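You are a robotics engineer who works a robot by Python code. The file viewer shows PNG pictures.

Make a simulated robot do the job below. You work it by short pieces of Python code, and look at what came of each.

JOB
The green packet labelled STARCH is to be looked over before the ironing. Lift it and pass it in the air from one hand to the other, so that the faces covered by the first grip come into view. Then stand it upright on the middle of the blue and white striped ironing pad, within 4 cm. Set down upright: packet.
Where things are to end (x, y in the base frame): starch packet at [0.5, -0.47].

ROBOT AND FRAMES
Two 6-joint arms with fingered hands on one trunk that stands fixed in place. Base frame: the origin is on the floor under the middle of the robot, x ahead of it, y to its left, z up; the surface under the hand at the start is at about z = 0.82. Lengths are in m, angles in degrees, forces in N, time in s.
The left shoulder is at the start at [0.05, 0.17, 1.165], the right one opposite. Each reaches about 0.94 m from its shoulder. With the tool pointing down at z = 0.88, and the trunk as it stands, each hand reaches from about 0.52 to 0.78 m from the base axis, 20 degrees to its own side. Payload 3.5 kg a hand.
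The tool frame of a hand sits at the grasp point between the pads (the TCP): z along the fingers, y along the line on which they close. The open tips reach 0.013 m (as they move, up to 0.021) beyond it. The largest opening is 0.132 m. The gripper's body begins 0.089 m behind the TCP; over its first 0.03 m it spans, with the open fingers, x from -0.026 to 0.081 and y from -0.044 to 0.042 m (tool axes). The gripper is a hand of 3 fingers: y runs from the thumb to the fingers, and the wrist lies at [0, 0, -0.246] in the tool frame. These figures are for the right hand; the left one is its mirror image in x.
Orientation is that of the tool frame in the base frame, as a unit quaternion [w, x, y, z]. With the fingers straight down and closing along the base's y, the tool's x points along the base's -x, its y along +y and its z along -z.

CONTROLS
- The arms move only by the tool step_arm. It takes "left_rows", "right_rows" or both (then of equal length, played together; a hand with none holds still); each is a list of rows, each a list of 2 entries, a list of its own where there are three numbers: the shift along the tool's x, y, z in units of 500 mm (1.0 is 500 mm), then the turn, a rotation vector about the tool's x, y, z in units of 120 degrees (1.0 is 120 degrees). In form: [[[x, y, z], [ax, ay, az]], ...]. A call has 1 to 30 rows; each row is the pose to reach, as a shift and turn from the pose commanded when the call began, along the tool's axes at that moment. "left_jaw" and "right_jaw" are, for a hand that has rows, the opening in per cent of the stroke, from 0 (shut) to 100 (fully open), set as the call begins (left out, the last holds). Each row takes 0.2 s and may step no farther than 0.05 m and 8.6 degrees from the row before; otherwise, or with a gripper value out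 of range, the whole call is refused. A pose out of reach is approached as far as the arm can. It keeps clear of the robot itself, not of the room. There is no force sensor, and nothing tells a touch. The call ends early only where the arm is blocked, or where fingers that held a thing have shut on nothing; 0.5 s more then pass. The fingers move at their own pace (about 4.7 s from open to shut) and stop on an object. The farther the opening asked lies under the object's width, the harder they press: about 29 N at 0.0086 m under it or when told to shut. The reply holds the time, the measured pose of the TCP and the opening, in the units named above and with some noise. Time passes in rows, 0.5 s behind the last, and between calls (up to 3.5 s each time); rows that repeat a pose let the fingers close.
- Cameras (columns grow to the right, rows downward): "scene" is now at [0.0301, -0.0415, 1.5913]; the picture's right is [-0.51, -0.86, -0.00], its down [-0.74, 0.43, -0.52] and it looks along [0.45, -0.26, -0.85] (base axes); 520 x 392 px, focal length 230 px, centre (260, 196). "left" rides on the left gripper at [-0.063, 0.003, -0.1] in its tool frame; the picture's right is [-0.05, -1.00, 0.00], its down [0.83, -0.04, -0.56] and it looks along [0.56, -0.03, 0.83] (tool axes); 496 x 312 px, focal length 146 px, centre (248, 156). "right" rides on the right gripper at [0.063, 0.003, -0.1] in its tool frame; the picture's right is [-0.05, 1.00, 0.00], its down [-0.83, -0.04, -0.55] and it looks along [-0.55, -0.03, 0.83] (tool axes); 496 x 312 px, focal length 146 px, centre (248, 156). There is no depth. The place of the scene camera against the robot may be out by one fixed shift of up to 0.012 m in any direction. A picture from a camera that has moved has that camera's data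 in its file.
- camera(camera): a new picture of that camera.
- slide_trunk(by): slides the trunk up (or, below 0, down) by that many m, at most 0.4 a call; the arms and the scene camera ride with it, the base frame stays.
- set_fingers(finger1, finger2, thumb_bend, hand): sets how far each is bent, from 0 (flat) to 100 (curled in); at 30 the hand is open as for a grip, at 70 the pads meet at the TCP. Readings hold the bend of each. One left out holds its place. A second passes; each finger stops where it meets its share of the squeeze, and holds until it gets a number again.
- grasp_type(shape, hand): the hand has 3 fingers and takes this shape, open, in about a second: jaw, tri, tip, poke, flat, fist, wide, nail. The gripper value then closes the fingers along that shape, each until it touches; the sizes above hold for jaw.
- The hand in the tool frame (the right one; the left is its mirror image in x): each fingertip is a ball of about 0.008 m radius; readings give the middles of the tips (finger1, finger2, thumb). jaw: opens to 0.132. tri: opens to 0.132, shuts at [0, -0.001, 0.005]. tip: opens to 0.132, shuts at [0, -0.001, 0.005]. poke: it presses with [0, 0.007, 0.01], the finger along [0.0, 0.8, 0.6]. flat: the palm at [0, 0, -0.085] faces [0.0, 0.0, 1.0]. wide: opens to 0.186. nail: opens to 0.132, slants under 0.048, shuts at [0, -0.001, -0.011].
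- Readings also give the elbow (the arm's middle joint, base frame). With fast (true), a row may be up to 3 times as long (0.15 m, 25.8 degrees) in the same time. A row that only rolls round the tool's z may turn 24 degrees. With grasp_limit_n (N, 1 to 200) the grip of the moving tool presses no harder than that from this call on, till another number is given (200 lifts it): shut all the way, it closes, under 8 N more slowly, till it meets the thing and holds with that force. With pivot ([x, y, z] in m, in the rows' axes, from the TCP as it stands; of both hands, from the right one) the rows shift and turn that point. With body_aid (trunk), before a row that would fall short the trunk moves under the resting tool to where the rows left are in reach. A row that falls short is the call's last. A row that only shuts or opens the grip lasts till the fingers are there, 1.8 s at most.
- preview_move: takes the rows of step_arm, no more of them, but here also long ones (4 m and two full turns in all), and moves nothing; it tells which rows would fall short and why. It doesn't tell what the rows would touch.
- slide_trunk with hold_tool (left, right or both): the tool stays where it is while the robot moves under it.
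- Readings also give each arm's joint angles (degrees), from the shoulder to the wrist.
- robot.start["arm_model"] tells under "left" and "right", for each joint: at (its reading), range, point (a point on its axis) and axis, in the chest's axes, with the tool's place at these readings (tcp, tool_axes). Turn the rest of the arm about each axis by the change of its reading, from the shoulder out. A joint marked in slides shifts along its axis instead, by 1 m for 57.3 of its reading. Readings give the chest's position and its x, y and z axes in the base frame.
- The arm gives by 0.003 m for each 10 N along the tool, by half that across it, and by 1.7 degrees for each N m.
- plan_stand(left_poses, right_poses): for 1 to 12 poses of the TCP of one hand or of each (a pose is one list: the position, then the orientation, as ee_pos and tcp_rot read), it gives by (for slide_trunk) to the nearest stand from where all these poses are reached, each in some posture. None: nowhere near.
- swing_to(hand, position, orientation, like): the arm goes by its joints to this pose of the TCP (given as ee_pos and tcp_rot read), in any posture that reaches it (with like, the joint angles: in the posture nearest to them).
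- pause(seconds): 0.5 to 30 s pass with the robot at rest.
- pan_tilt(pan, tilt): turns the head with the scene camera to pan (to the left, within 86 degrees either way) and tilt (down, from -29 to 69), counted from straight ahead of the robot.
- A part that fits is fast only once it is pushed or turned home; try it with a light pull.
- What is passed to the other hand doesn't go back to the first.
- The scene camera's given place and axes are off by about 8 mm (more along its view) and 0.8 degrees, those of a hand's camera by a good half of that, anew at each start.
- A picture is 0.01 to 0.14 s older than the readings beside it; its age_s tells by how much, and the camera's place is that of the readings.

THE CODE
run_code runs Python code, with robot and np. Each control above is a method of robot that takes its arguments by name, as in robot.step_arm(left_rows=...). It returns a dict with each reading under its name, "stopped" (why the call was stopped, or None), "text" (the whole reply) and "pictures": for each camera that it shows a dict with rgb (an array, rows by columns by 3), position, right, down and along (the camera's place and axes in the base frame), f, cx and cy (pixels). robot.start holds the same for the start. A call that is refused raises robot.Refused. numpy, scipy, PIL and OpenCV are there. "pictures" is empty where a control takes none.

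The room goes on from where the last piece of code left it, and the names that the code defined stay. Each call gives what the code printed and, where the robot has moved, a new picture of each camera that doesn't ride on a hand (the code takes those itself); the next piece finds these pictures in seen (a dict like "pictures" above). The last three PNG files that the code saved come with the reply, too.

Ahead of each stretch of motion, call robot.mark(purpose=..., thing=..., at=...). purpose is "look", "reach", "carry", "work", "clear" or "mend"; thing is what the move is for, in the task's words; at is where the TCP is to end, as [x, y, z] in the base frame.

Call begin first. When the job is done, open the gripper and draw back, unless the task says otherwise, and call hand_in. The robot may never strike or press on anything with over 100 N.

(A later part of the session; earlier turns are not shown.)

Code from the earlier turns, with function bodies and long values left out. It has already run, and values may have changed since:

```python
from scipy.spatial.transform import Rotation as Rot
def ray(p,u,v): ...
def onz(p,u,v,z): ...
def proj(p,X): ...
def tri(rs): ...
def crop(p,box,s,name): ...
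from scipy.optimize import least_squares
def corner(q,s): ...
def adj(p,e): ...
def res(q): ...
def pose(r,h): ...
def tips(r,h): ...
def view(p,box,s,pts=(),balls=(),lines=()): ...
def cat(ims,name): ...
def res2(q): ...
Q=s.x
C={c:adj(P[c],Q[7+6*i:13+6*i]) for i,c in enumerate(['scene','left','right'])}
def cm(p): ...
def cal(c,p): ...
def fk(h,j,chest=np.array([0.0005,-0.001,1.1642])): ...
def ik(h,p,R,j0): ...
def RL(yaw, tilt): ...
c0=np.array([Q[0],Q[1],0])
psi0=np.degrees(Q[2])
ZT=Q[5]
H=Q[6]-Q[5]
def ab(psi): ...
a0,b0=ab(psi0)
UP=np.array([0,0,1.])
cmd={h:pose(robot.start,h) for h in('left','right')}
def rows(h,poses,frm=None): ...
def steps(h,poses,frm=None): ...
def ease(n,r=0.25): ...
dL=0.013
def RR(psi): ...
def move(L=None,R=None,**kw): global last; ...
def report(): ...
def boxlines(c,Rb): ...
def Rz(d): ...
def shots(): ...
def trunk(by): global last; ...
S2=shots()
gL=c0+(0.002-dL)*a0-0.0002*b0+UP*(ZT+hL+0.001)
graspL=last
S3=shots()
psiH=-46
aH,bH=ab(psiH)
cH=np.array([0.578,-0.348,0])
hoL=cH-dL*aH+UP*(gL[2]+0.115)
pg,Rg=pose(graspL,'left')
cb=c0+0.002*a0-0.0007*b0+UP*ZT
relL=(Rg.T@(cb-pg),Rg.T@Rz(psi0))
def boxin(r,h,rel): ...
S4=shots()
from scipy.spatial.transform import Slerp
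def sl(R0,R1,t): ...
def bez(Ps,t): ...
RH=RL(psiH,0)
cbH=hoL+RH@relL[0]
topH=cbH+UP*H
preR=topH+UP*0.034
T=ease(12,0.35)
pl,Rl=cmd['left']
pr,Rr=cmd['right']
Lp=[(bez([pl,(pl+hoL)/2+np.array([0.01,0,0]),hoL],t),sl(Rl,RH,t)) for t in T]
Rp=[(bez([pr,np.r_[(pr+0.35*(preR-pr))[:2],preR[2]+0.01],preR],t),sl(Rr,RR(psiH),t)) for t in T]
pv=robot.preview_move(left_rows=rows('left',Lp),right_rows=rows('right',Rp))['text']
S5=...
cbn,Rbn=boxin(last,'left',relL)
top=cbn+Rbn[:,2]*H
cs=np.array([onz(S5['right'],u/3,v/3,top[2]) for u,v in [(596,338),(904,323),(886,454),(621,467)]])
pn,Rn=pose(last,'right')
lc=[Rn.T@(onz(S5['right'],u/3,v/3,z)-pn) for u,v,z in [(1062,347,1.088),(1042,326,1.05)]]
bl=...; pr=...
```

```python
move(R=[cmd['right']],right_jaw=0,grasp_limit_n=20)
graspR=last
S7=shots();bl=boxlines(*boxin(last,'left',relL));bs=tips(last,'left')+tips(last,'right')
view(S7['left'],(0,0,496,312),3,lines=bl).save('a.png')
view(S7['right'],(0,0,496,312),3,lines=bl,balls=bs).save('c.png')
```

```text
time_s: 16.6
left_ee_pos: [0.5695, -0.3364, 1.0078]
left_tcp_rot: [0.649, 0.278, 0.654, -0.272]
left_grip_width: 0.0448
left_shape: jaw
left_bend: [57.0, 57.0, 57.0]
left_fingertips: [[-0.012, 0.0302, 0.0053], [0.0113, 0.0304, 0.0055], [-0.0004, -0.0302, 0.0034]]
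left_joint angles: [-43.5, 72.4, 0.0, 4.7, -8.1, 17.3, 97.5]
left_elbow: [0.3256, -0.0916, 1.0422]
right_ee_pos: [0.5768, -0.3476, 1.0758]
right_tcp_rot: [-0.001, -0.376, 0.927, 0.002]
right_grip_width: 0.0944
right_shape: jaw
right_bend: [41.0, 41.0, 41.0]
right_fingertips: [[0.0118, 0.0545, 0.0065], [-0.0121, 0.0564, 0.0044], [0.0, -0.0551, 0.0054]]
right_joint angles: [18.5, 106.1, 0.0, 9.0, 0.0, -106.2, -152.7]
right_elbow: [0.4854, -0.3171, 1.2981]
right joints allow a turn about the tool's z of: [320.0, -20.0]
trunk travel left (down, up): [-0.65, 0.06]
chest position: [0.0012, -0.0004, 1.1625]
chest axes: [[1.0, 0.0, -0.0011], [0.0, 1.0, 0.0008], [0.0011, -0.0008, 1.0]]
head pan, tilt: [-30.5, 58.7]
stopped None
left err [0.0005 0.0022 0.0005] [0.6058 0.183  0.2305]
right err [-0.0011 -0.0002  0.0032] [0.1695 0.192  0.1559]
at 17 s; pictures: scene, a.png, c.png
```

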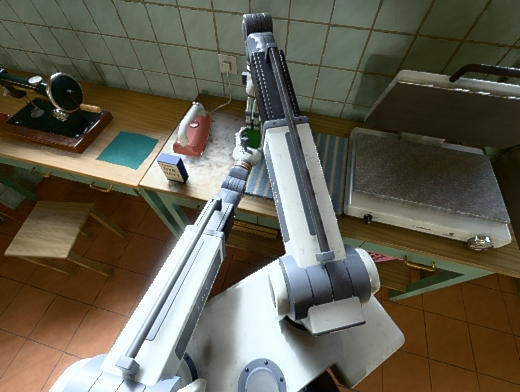

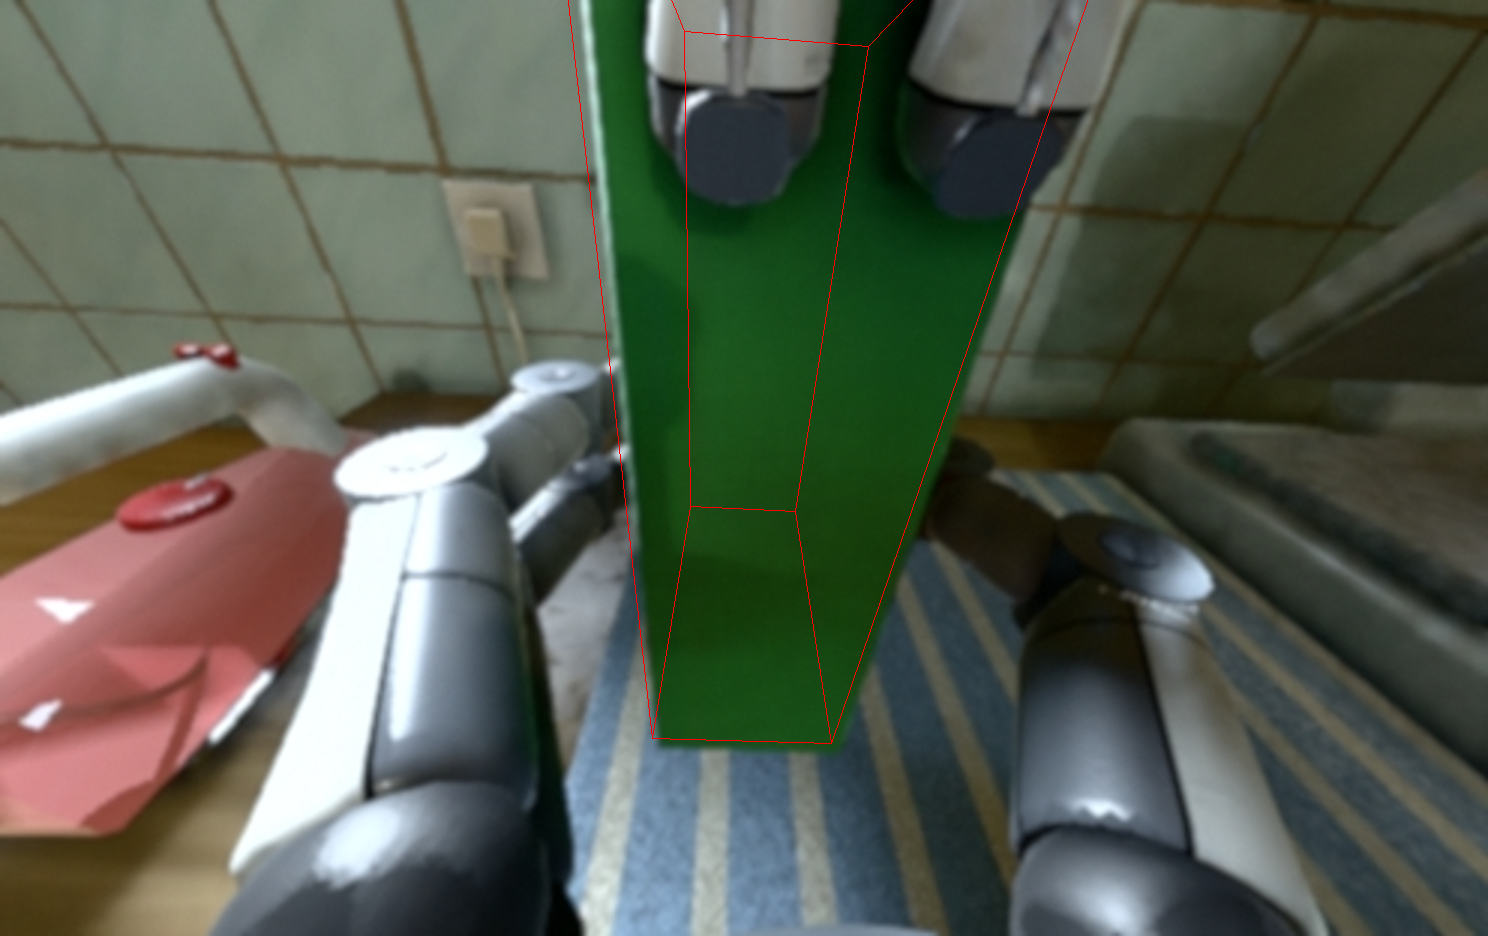

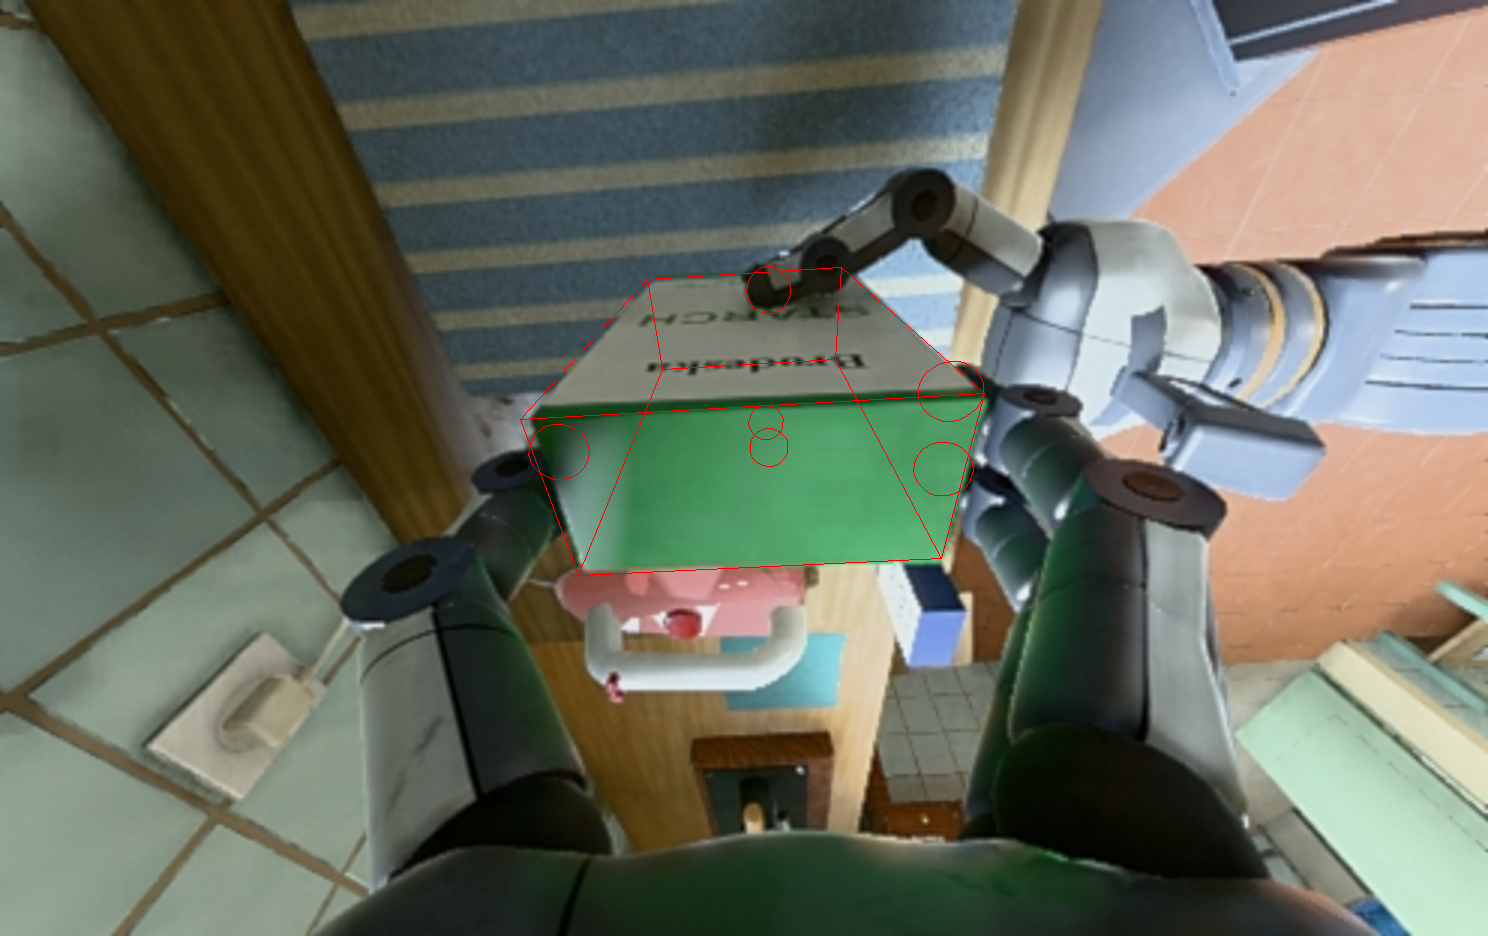

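```python
cbn,Rbn=boxin(last,'left',relL);pn,Rn=pose(last,'right');cbn=cbn-0.001*aH-0.001*UP
relR=(Rn.T@(cbn-pn),Rn.T@Rbn);print(relR);Q[3]=0.097
pl=cmd['left'][0]
Lp=[cmd['left']]*3+[(bez([pl,pl-0.075*aH,pl-0.078*aH,pl-0.085*aH+0.11*bH],t),RH) for t in ease(10,0.4)]
print([((p-pl)@np.stack([aH,bH],1)).round(3) for p,R in Lp])
pv=robot.preview_move(left_rows=rows('left',Lp))['text'];print(pv)
if pv.startswith('every row'):
    robot.mark(purpose='clear',thing='green packet labelled STARCH',at=Lp[-1][0].tolist())
    move(L=Lp,left_jaw=75)
    S8=shots();bl=boxlines(*boxin(last,'right',relR))
    view(S8['left'],(0,0,496,312),3,lines=bl).save('a.png')
    view(S8['scene'],(150,30,390,230),5,lines=bl).save('b.png')
    view(S8['right'],(0,0,496,312),3,lines=bl).save('c.png')
```

```text
(array([-0.0023,  0.0018,  0.1392]), array([[-0.0032, -1.    ,  0.0042],
       [-1.    ,  0.0032, -0.0038],
       [ 0.0038, -0.0042, -1.    ]]))
[array([0., 0.]), array([0., 0.]), array([0., 0.]), array([-0.006,  0.   ]), array([-0.021,  0.   ]), array([-0.04 ,  0.001]), array([-0.057,  0.005]), array([-0.068,  0.014]), array([-0.075,  0.029]), array([-0.08 ,  0.052]), array([-0.083,  0.079]), array([-0.084,  0.101]), array([-0.085,  0.11 ])]
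every row is in reach
left fingertips at the last pose, as now bent (base frame): [[0.614, -0.183, 1.02], [0.614, -0.183, 0.996], [0.571, -0.224, 1.008]]
time_s: 21.0
left_ee_pos: [0.5894, -0.2006, 1.0091]
left_tcp_rot: [0.649, 0.278, 0.653, -0.273]
left_grip_width: 0.0965
left_shape: jaw
left_bend: [40.0, 40.0, 41.0]
left_fingertips: [[-0.0116, 0.0575, 0.0047], [0.0127, 0.057, 0.0053], [-0.0004, -0.0587, 0.003]]
left_joint angles: [-27.7, 69.8, 0.0, 1.2, -44.2, 26.8, 130.7]
left_elbow: [0.3328, 0.0195, 1.0452]
right_ee_pos: [0.5756, -0.3457, 1.0743]
right_tcp_rot: [-0.002, -0.376, 0.927, 0.001]
right_grip_width: 0.0934
right_shape: jaw
right_bend: [42.0, 42.0, 42.0]
right_fingertips: [[0.0118, 0.0545, 0.0065], [-0.0121, 0.0564, 0.0044], [-0.0001, -0.0555, 0.004]]
right_joint angles: [18.5, 105.9, 0.0, 9.0, 0.0, -106.1, -152.7]
right_elbow: [0.4875, -0.3137, 1.2935]
left joints allow a turn about the tool's z of: [300.0, -40.0]
trunk travel left (down, up): [-0.65, 0.06]
chest position: [0.0013, -0.0001, 1.1625]
chest axes: [[1.0, 0.0, -0.0011], [0.0, 1.0, 0.0006], [0.0011, -0.0006, 1.0]]
head pan, tilt: [-30.5, 58.7]
stopped None
left err [0.0003 0.0005 0.0018] [0.4997 0.1401 0.1243]
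right err [-0.0023  0.0017  0.0017] [0.0204 0.2553 0.1559]
at 21 s; pictures: scene, a.png, b.png, c.png
```

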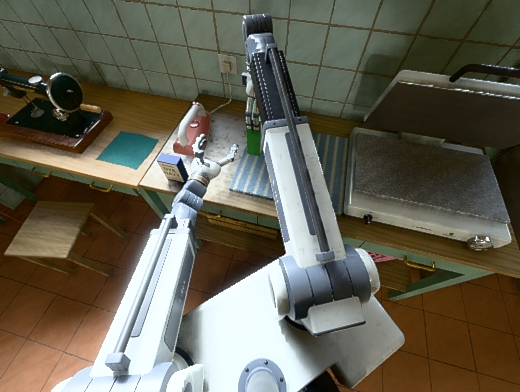

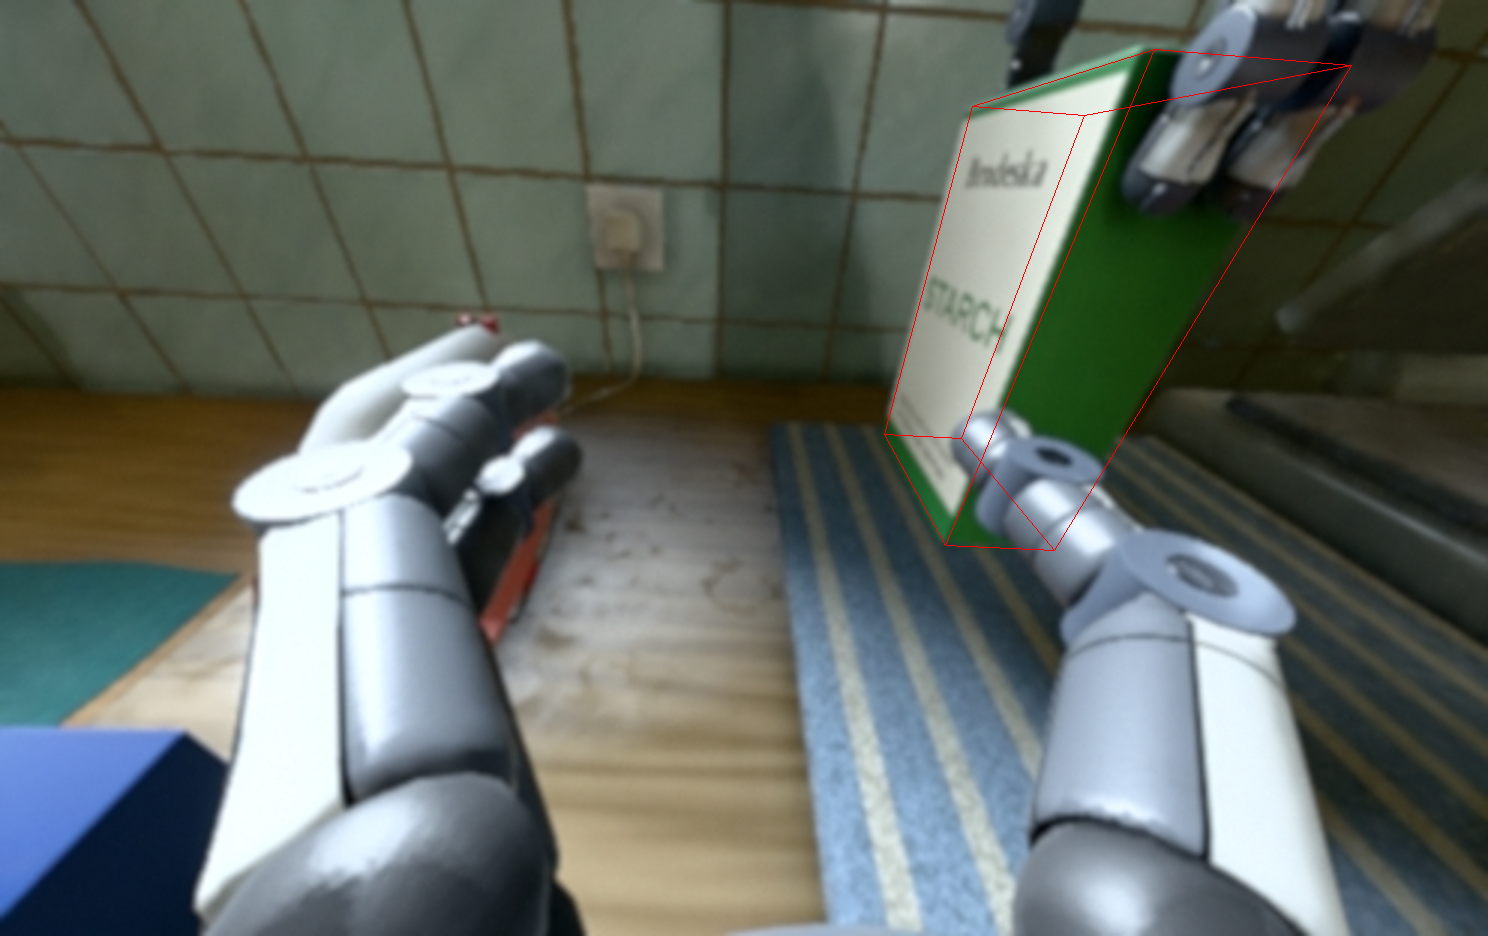

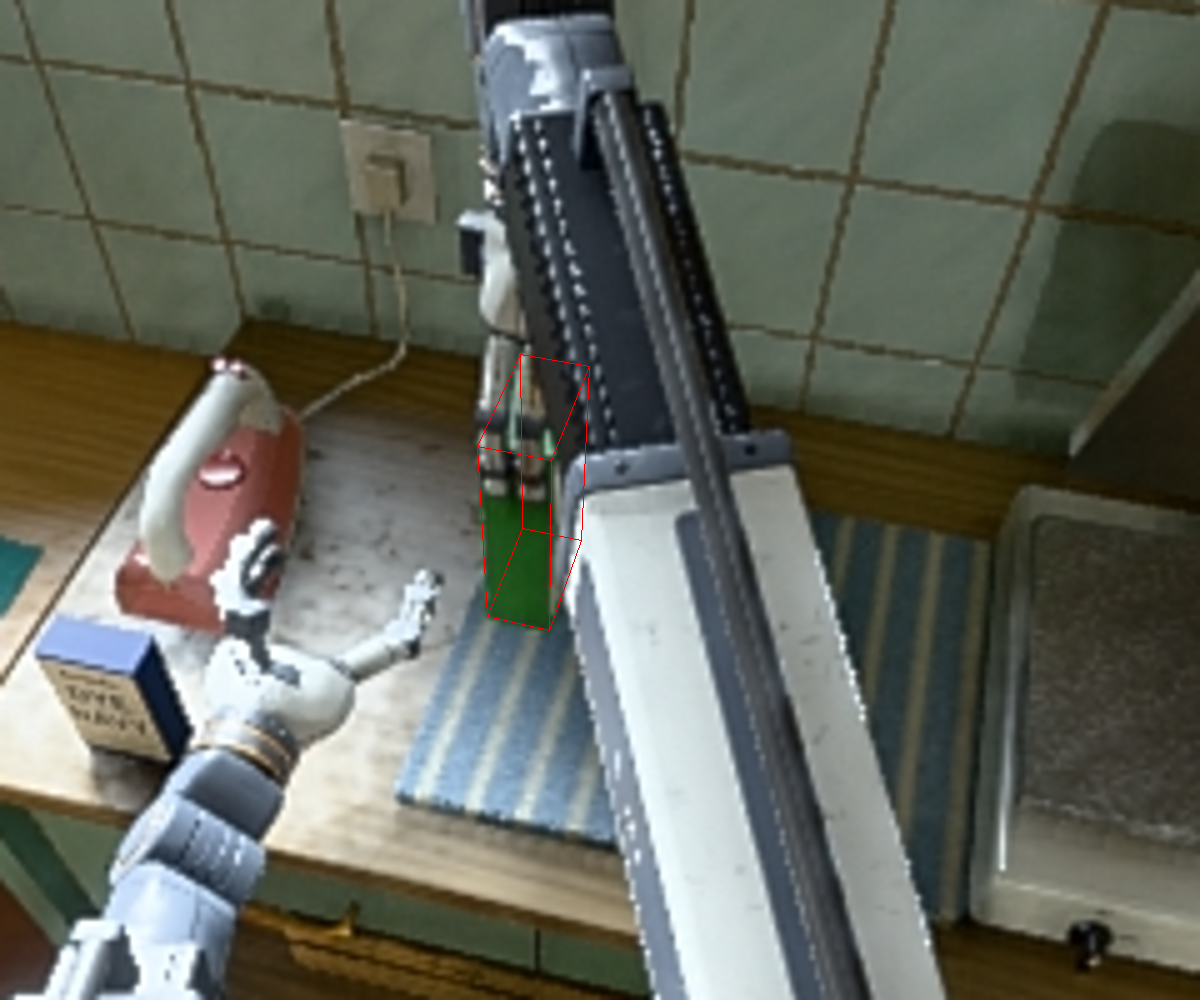

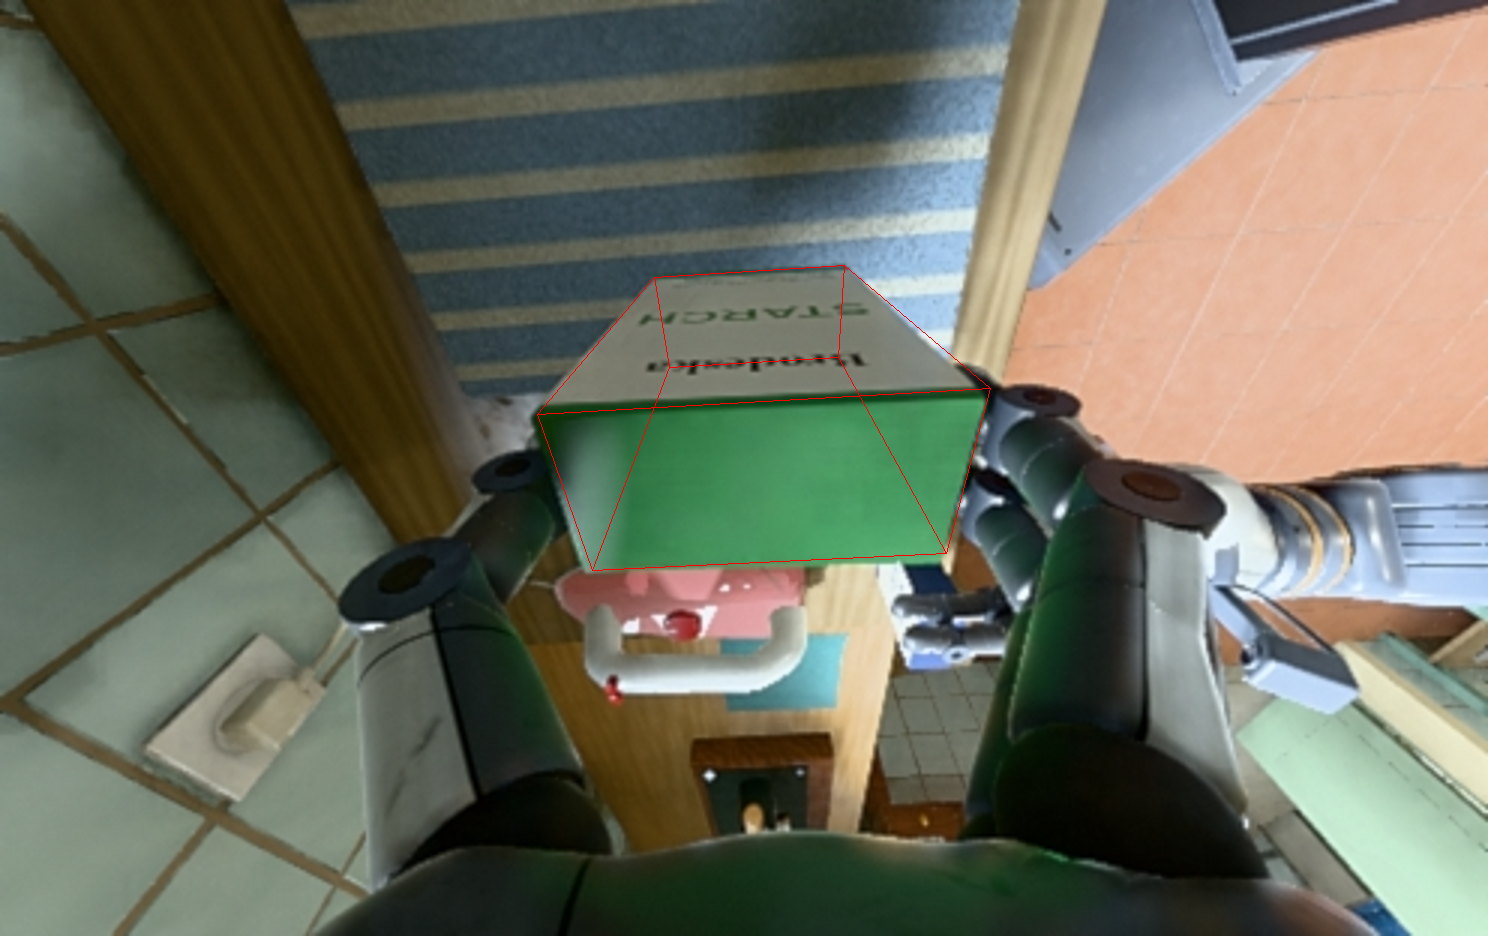

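```python
import cv2
from scipy.optimize import minimize
def stripes(p,poly,z=0.835):
    m=np.zeros(p['rgb'].shape[:2],np.uint8);cv2.fillPoly(m,[np.array(poly,np.int32)],1)
    v,u=np.nonzero(m);im=p['rgb'].astype(float);g=np.log((im[...,0]+5)/(im[...,2]+5))[v,u]
    w=np.minimum(cv2.distanceTransform(m,cv2.DIST_L2,3),10)[v,u]
    d=np.outer((u+.5-p['cx'])/p['f'],p['right'])+np.outer((v+.5-p['cy'])/p['f'],p['down'])+p['along']
    X=(p['position']+d*((z-p['position'][2])/d[:,2])[:,None])[:,:2]-[0.5,-0.47]
    g=(g-np.average(g,weights=w))*w
    F=lambda q:np.sum(g*np.exp(2j*np.pi*(X@[np.cos(np.radians(q[1])),np.sin(np.radians(q[1]))])/(q[0]/1000)))
    b=max(((per,an) for per in np.arange(30,50,0.5) for an in (43,44,45,46,47)),key=lambda q:abs(F(q)))
    s=minimize(lambda q:-abs(F(q)),b,method='Nelder-Mead');return s.x,np.angle(F(s.x))/2/np.pi*s.x[0],p['position'][2]
out=[]
for nm,p,poly in [('sc0',C['scene'],np.array([(775,378),(915,400),(915,605),(705,565)])/3),
 ('sc2',S2['scene'],np.array([(790,285),(1030,320),(1030,690),(660,610)])/5+[100,50]),
 ('r0',C['right'],np.array([(700,10),(970,10),(1130,280),(960,380),(940,500),(780,590),(550,460),(480,390)])/3),
 ('r2',S2['right'],np.array([(610,10),(1170,10),(1290,330),(980,340),(950,560),(760,660),(560,570),(540,400),(420,400)])/3),
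 ('r5',S5['right'],np.array([(370,10),(960,10),(940,160),(740,230),(460,240)])/3),
 ('r8',S8['right'],np.array([(310,10),(1000,10),(970,250),(420,260)])/3),
 ('l0',C['left'],np.array([(1100,260),(1450,30),(1450,400),(1200,510),(1120,400),(1010,390)])/3),
 ('l3',S3['left'],np.array([(1040,370),(1480,440),(1480,850),(1260,780),(1230,540),(1030,480)])/3),
 ('l8',S8['left'],np.array([(785,440),(870,440),(940,560),(1040,620),(1000,920),(845,920)])/3)]:
    r=stripes(p,poly);out.append(r);print(nm,r)
h=np.array([o[2] for o in out]);per=np.array([o[0][0] for o in out])
s=least_squares(lambda q:per*(h-q[1])/(h-0.835)-q[0],[40,0.835]);print(s.x,s.fun, h-s.x[0]/per*(h-0.835))
print(tri([ray(C['scene'],768/3,367/3),ray(C['right'],828/3,649/3),ray(S2['right'],848/3,746/3),ray(S8['left'],770/3,424/3),ray(S5['right'],497/3,371/3),ray(S3['left'],1021/3,347/3)]))
print(tri([ray(C['scene'],150+78.8,95+94.5),ray(C['right'],376+28.5,125+11.5),ray(S3['right'],346+676/6,130+203/6)]))
view(S8['scene'],(215,170,255,210),20).save('a.png')
view(S3['left'],(290,200,360,300),10).save('b.png')
```

```text
sc0 (array([40.3996, 44.8761]), np.float64(-8.051104674517372), np.float64(1.5855721773637397))
sc2 (array([40.4706, 44.8582]), np.float64(-7.838561420733205), np.float64(1.484973872488374))
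r0 (array([40.9089, 44.9791]), np.float64(-4.192905017422284), np.float64(1.1323858011846537))
r2 (array([41.2006, 45.0132]), np.float64(-2.564640895026439), np.float64(1.0326815326615915))
r5 (array([40.9457, 44.9691]), np.float64(-8.97483795966326), np.float64(1.2314759911509112))
r8 (array([41.0853, 44.9294]), np.float64(-9.081678054170359), np.float64(1.177678023464161))
l0 (array([40.4648, 45.0735]), np.float64(-13.381067371848951), np.float64(1.2454152824651812))
l3 (array([43.8322, 44.9273]), np.float64(11.650310983742981), np.float64(0.9497922167708773))
l8 (array([40.9118, 45.1378]), np.float64(-14.831686940158862), np.float64(1.062688624102336))
[39.6584  0.8449] [ 0.2094  0.1969 -0.1088 -0.5173  0.2668  0.2422 -0.1679  0.4007 -0.5221] [0.8488 0.848  0.8441 0.8424 0.8475 0.8469 0.8432 0.8459 0.842 ]
(array([ 0.7919, -0.4579,  0.8388]), [np.float64(0.002875924653296353), np.float64(0.001095631651558534), np.float64(0.0030680395113873477), np.float64(0.002719183789575731), np.float64(0.00260753404583681), np.float64(0.0013338072817415418)])
(array([ 0.5158, -0.1802,  0.8368]), [np.float64(0.002076332067410864), np.float64(0.000745827534477434), np.float64(0.002643637449205855)])
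at 21 s; pictures: a.png, b.png
```

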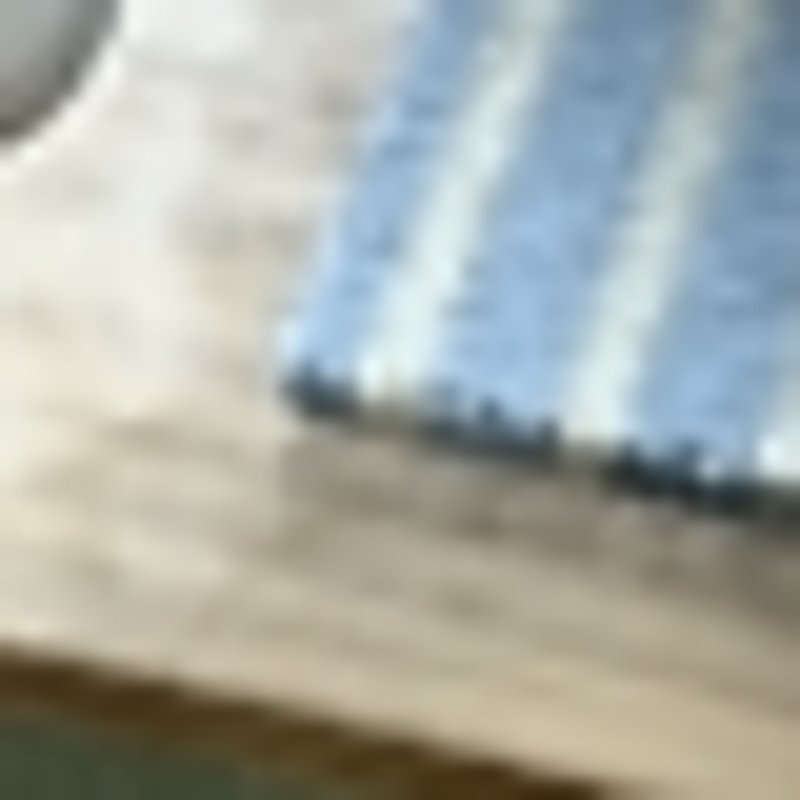

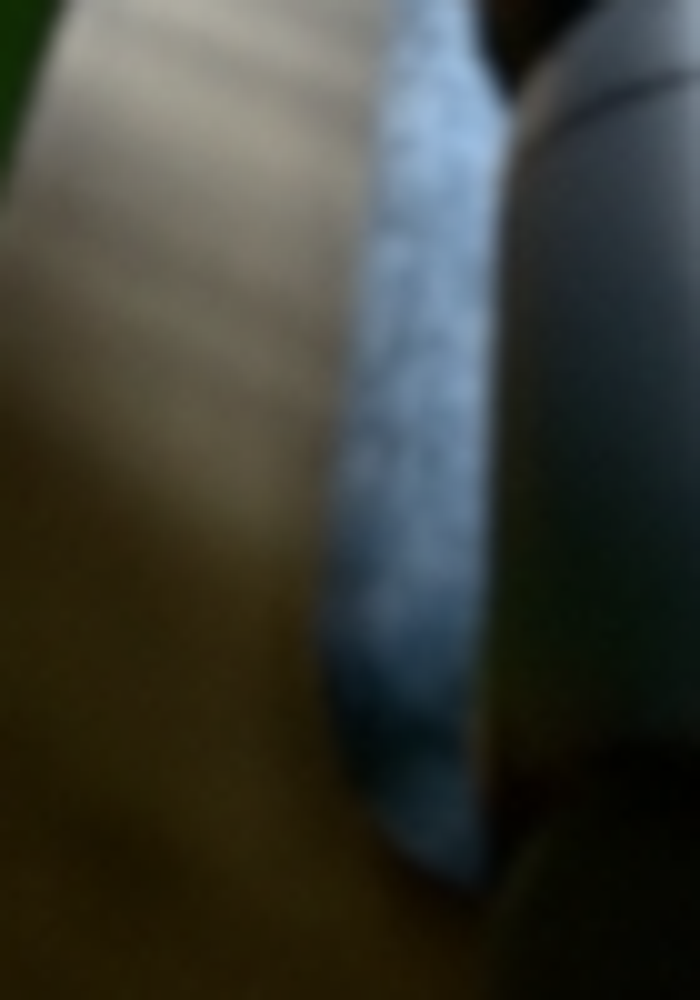

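```python
cmd['right']=(cmd['right'][0]+np.array([-0.0013,0.0008,0.002]),cmd['right'][1])
pr,Rr=cmd['right']
zP=0.8415
pP=np.array([0.5,-0.47,zP])-Rr@relR[0]
ctl=[pr,np.r_[(pr+0.75*(pP-pr))[:2],pr[2]],np.r_[pP[:2],pr[2]-0.02],np.r_[pP[:2],pP[2]+0.02],pP]
Rp=[(bez(ctl,t),Rr) for t in ease(14,0.4)]
print(np.array([p for p,R in Rp]),steps('right',Rp))
pv=robot.preview_move(right_rows=rows('right',Rp))['text'];print(pv)
if pv.startswith('every row'):
    robot.mark(purpose='carry',thing='green packet labelled STARCH',at=pP.tolist())
    move(R=Rp)
    S9=shots();bl=boxlines(*boxin(last,'right',relR));print(boxin(last,'right',relR))
    view(S9['left'],(290,50,496,230),6).save('a.png')
    view(S9['scene'],(200,50,440,250),5,lines=bl).save('b.png')
    view(S9['right'],(0,0,496,312),3).save('c.png')
```

```text
[[ 0.5734 -0.3519  1.0746]
 [ 0.5646 -0.3664  1.0743]
 [ 0.5521 -0.3868  1.0728]
 [ 0.5385 -0.4091  1.0693]
 [ 0.5261 -0.4294  1.0631]
 [ 0.5163 -0.4456  1.054 ]
 [ 0.5092 -0.4571  1.0428]
 [ 0.5045 -0.4648  1.0299]
 [ 0.5016 -0.4695  1.0162]
 [ 0.5002 -0.4718  1.0032]
 [ 0.4997 -0.4727  0.9928]
 [ 0.4996 -0.4729  0.9857]
 [ 0.4996 -0.4729  0.9818]
 [ 0.4996 -0.4729  0.9807]] (np.float64(0.026299881868196262), np.float64(0.0))
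every row is in reach
right fingertips at the last pose, as now bent (base frame): [[0.452, -0.441, 0.976], [0.47, -0.424, 0.976], [0.538, -0.512, 0.977]]
time_s: 24.0
left_ee_pos: [0.5877, -0.1991, 1.0094]
left_tcp_rot: [0.65, 0.278, 0.653, -0.274]
left_grip_width: 0.0965
left_shape: jaw
left_bend: [40.0, 40.0, 41.0]
left_fingertips: [[-0.0116, 0.0575, 0.0047], [0.0127, 0.057, 0.0053], [-0.0004, -0.0587, 0.003]]
left_joint angles: [-27.7, 69.7, 0.0, 1.2, -43.9, 26.7, 130.4]
left_elbow: [0.3363, 0.0216, 1.0443]
right_ee_pos: [0.4993, -0.472, 0.983]
right_tcp_rot: [0.0, -0.376, 0.927, 0.0]
right_grip_width: 0.0933
right_shape: jaw
right_bend: [42.0, 42.0, 42.0]
right_fingertips: [[0.0118, 0.0545, 0.0065], [-0.0121, 0.0564, 0.0044], [-0.0001, -0.0555, 0.004]]
right_joint angles: [33.9, 97.1, 0.0, 7.1, -0.1, -97.0, -168.1]
right_elbow: [0.4158, -0.4183, 1.2178]
right joints allow a turn about the tool's z of: [340.0, 0.0]
trunk travel left (down, up): [-0.65, 0.06]
chest position: [0.0003, -0.0001, 1.1639]
chest axes: [[1.0, 0.0, -0.0004], [0.0, 1.0, 0.0003], [0.0004, -0.0003, 1.0]]
head pan, tilt: [-30.5, 58.7]
stopped None
left err [-0.0014  0.002   0.0021] [0.3931 0.0971 0.0813]
right err [-0.0003  0.0009  0.0023] [0.     0.     0.1559]
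(array([ 0.4997, -0.4691,  0.8438]), array([[ 0.6989,  0.7152, -0.0004],
       [-0.7152,  0.6989, -0.0056],
       [-0.0038,  0.0042,  1.    ]]))
at 24 s; pictures: scene, a.png, b.png, c.png
```

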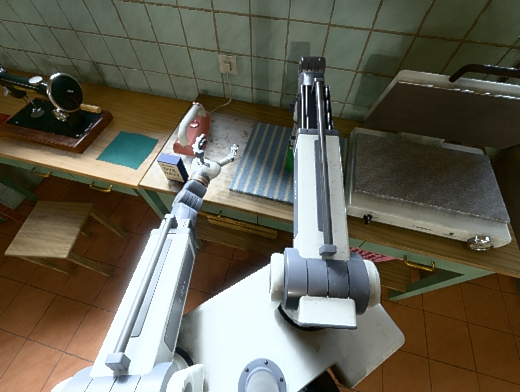

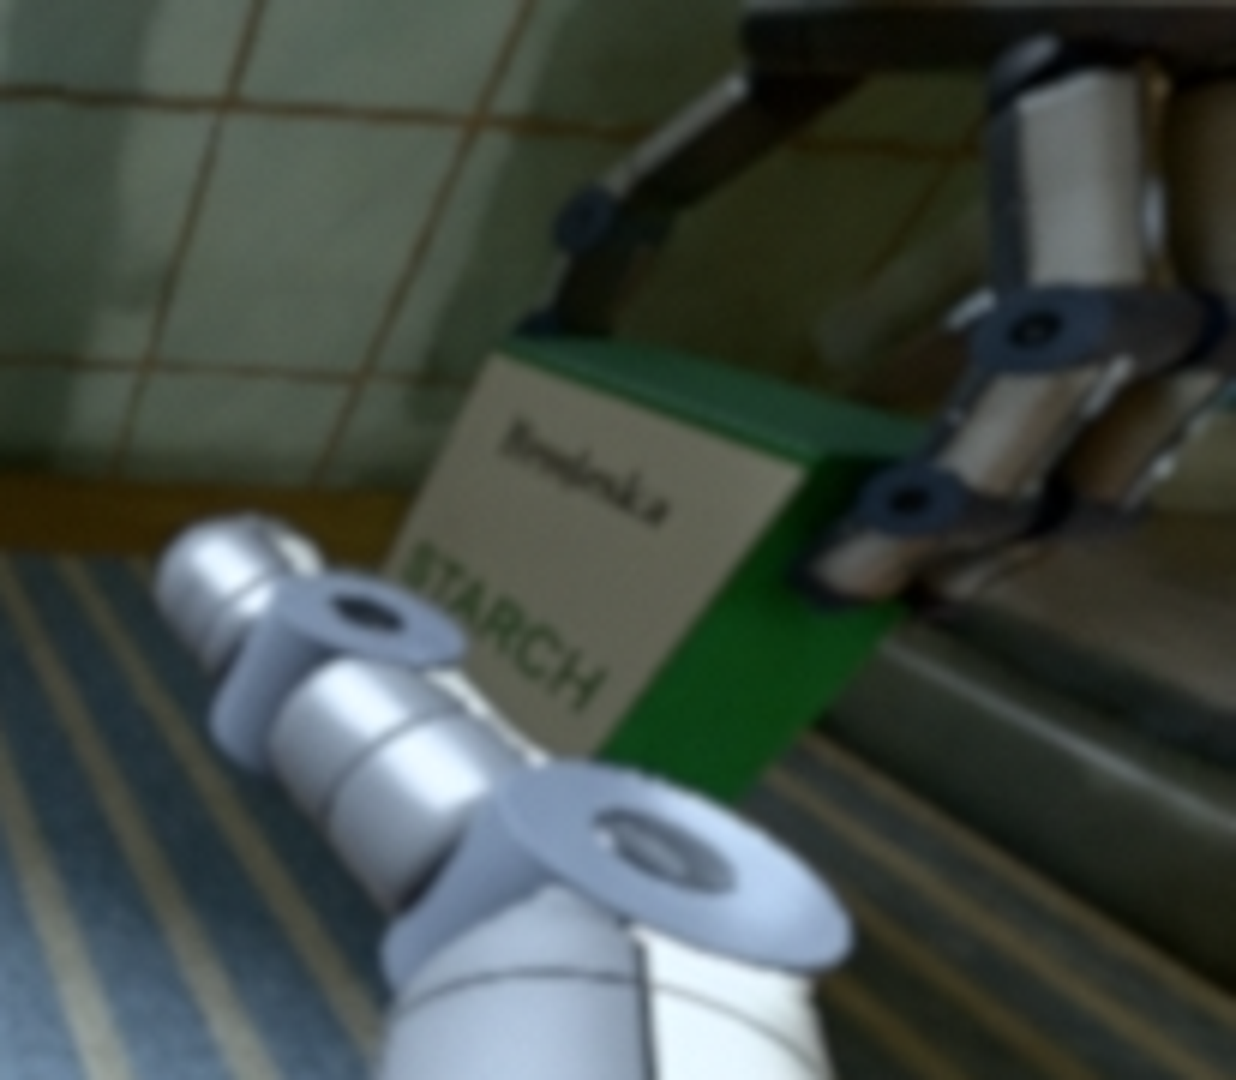

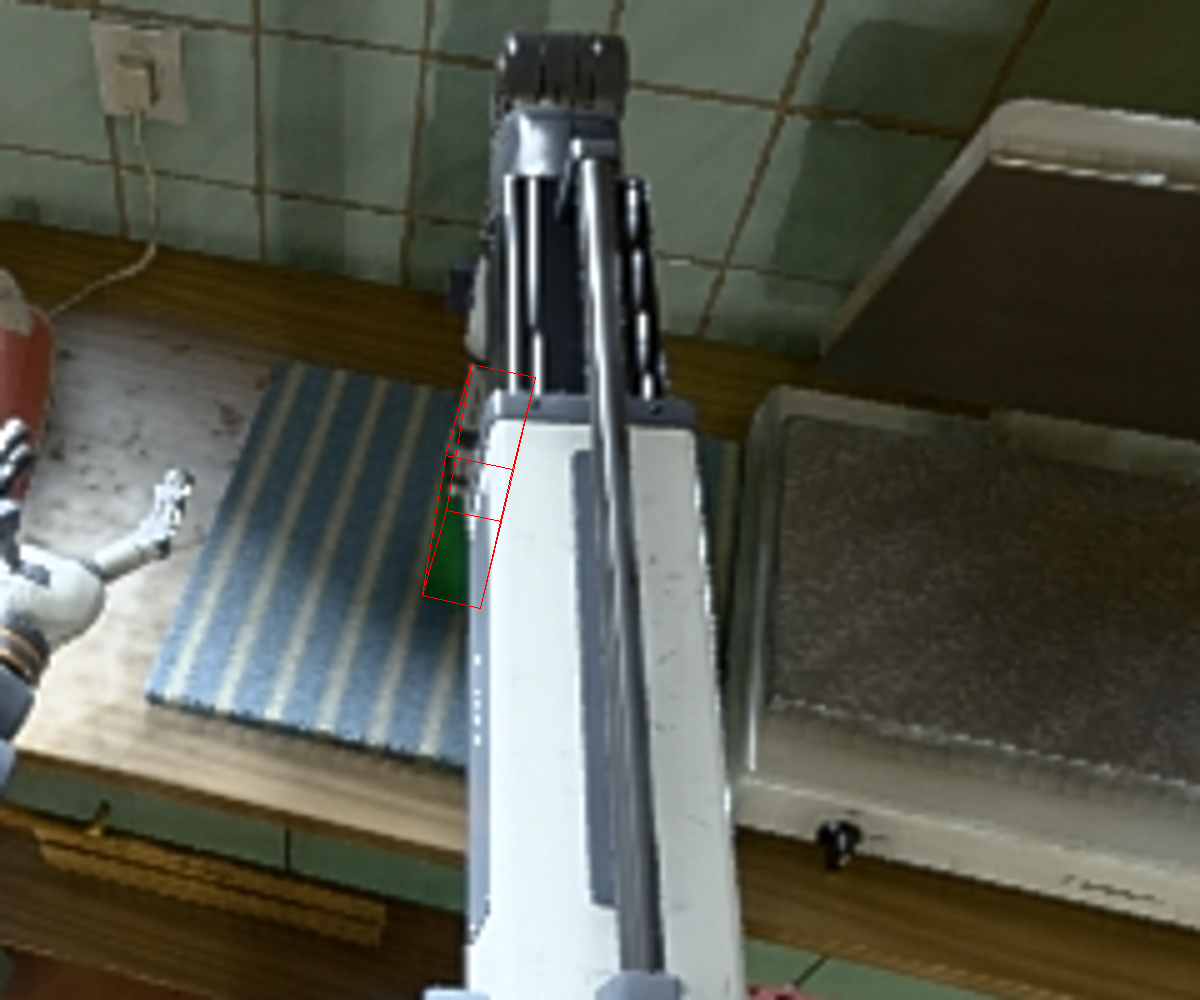

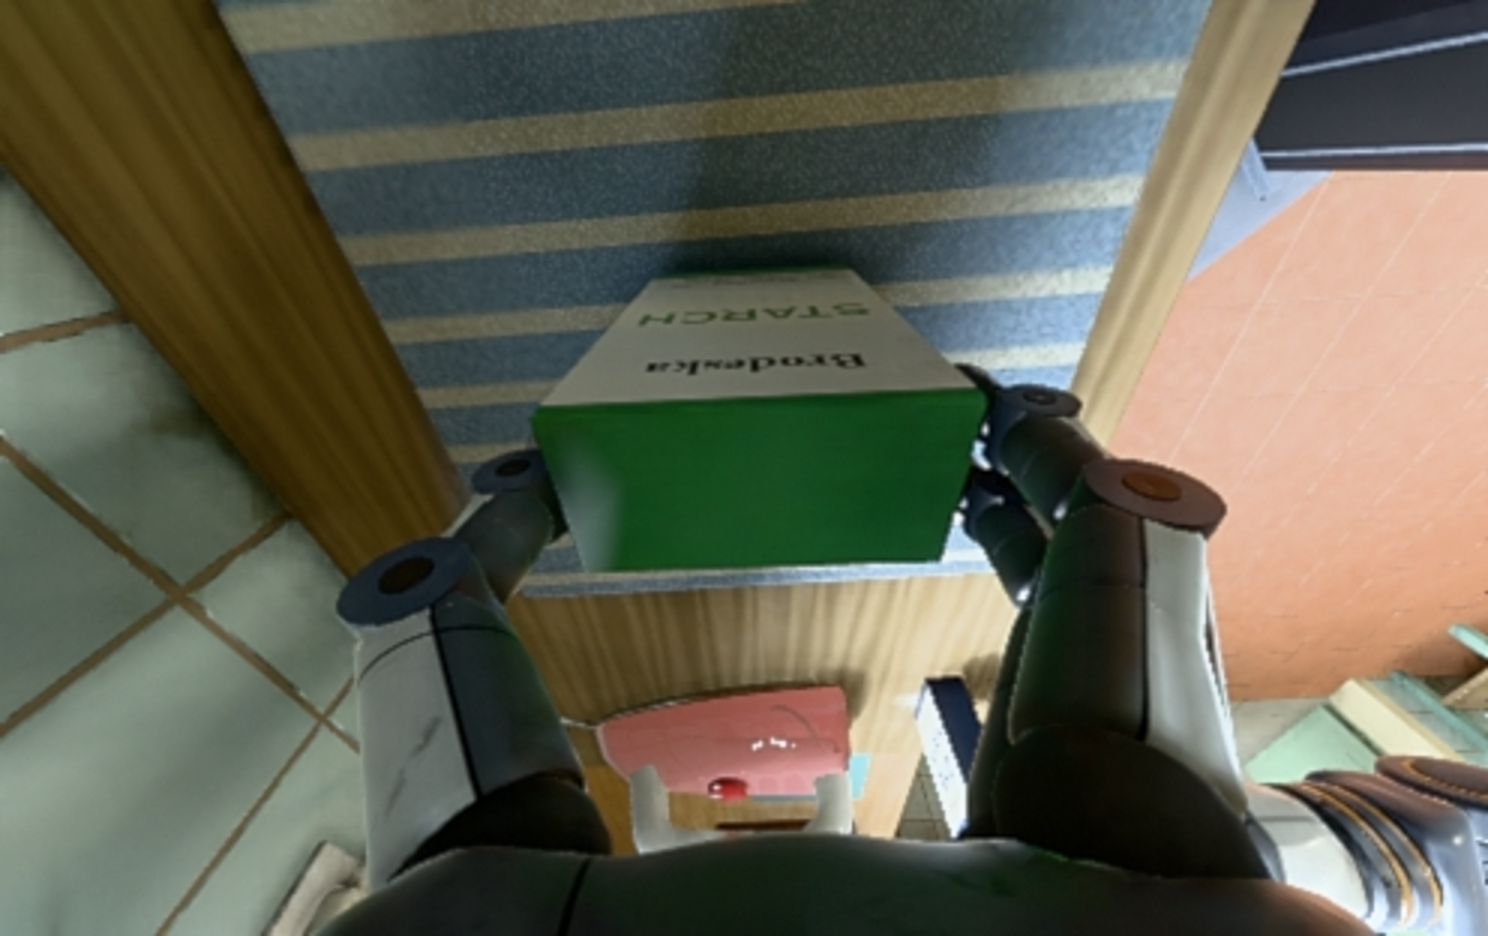

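```python
pr,Rr=cmd['right'];placed=boxin(last,'right',relR)
Rp=[cmd['right']]*4+[(pr+UP*0.13*t,Rr) for t in ease(8,0.45)]
pv=robot.preview_move(right_rows=rows('right',Rp))['text'];print(pv)
if pv.startswith('every row'):
    robot.mark(purpose='clear',thing='green packet labelled STARCH',at=Rp[-1][0].tolist())
    move(R=Rp,right_jaw=100)
    S10=shots();bl=boxlines(np.array([0.5,-0.47,0.843]),Rz(psiH))
    view(S10['left'],(0,0,496,312),3,lines=bl).save('a.png')
    cat([view(C['scene'],(130,80,330,230),4),view(S10['scene'],(130,80,330,230),4,lines=bl)],'b.png')
    view(S10['right'],(0,0,496,312),3,lines=bl).save('c.png')
```

```text
every row is in reach
right fingertips at the last pose, as now bent (base frame): [[0.452, -0.441, 1.106], [0.47, -0.424, 1.106], [0.538, -0.512, 1.107]]
time_s: 28.5
left_ee_pos: [0.588, -0.1994, 1.0091]
left_tcp_rot: [0.649, 0.278, 0.653, -0.273]
left_grip_width: 0.0965
left_shape: jaw
left_bend: [40.0, 40.0, 41.0]
left_fingertips: [[-0.0116, 0.0575, 0.0047], [0.0127, 0.057, 0.0053], [-0.0004, -0.0587, 0.003]]
left_joint angles: [-27.7, 69.7, 0.0, 1.2, -44.0, 26.7, 130.4]
left_elbow: [0.3363, 0.0216, 1.0443]
right_ee_pos: [0.5012, -0.4735, 1.1109]
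right_tcp_rot: [-0.001, -0.376, 0.927, 0.002]
right_grip_width: 0.1305
right_shape: jaw
right_bend: [30.0, 30.0, 30.0]
right_fingertips: [[0.0118, 0.0741, 0.0053], [-0.0117, 0.074, 0.0048], [0.0004, -0.0755, 0.0037]]
right_joint angles: [33.9, 109.8, 0.0, 8.9, 0.0, -109.9, -168.1]
right_elbow: [0.4203, -0.418, 1.3239]
right joints allow a turn about the tool's z of: [340.0, 0.0]
trunk travel left (down, up): [-0.65, 0.06]
chest position: [0.0007, -0.0005, 1.1637]
chest axes: [[1.0, 0.0, -0.0008], [0.0, 1.0, 0.0007], [0.0008, -0.0007, 1.0]]
head pan, tilt: [-30.5, 58.7]
stopped None
left err [-0.0011  0.0017  0.0018] [0.4997 0.1401 0.1243]
right err [ 0.0016 -0.0006  0.0002] [0.1695 0.192  0.1559]
at 28 s; pictures: scene, a.png, b.png, c.png
```

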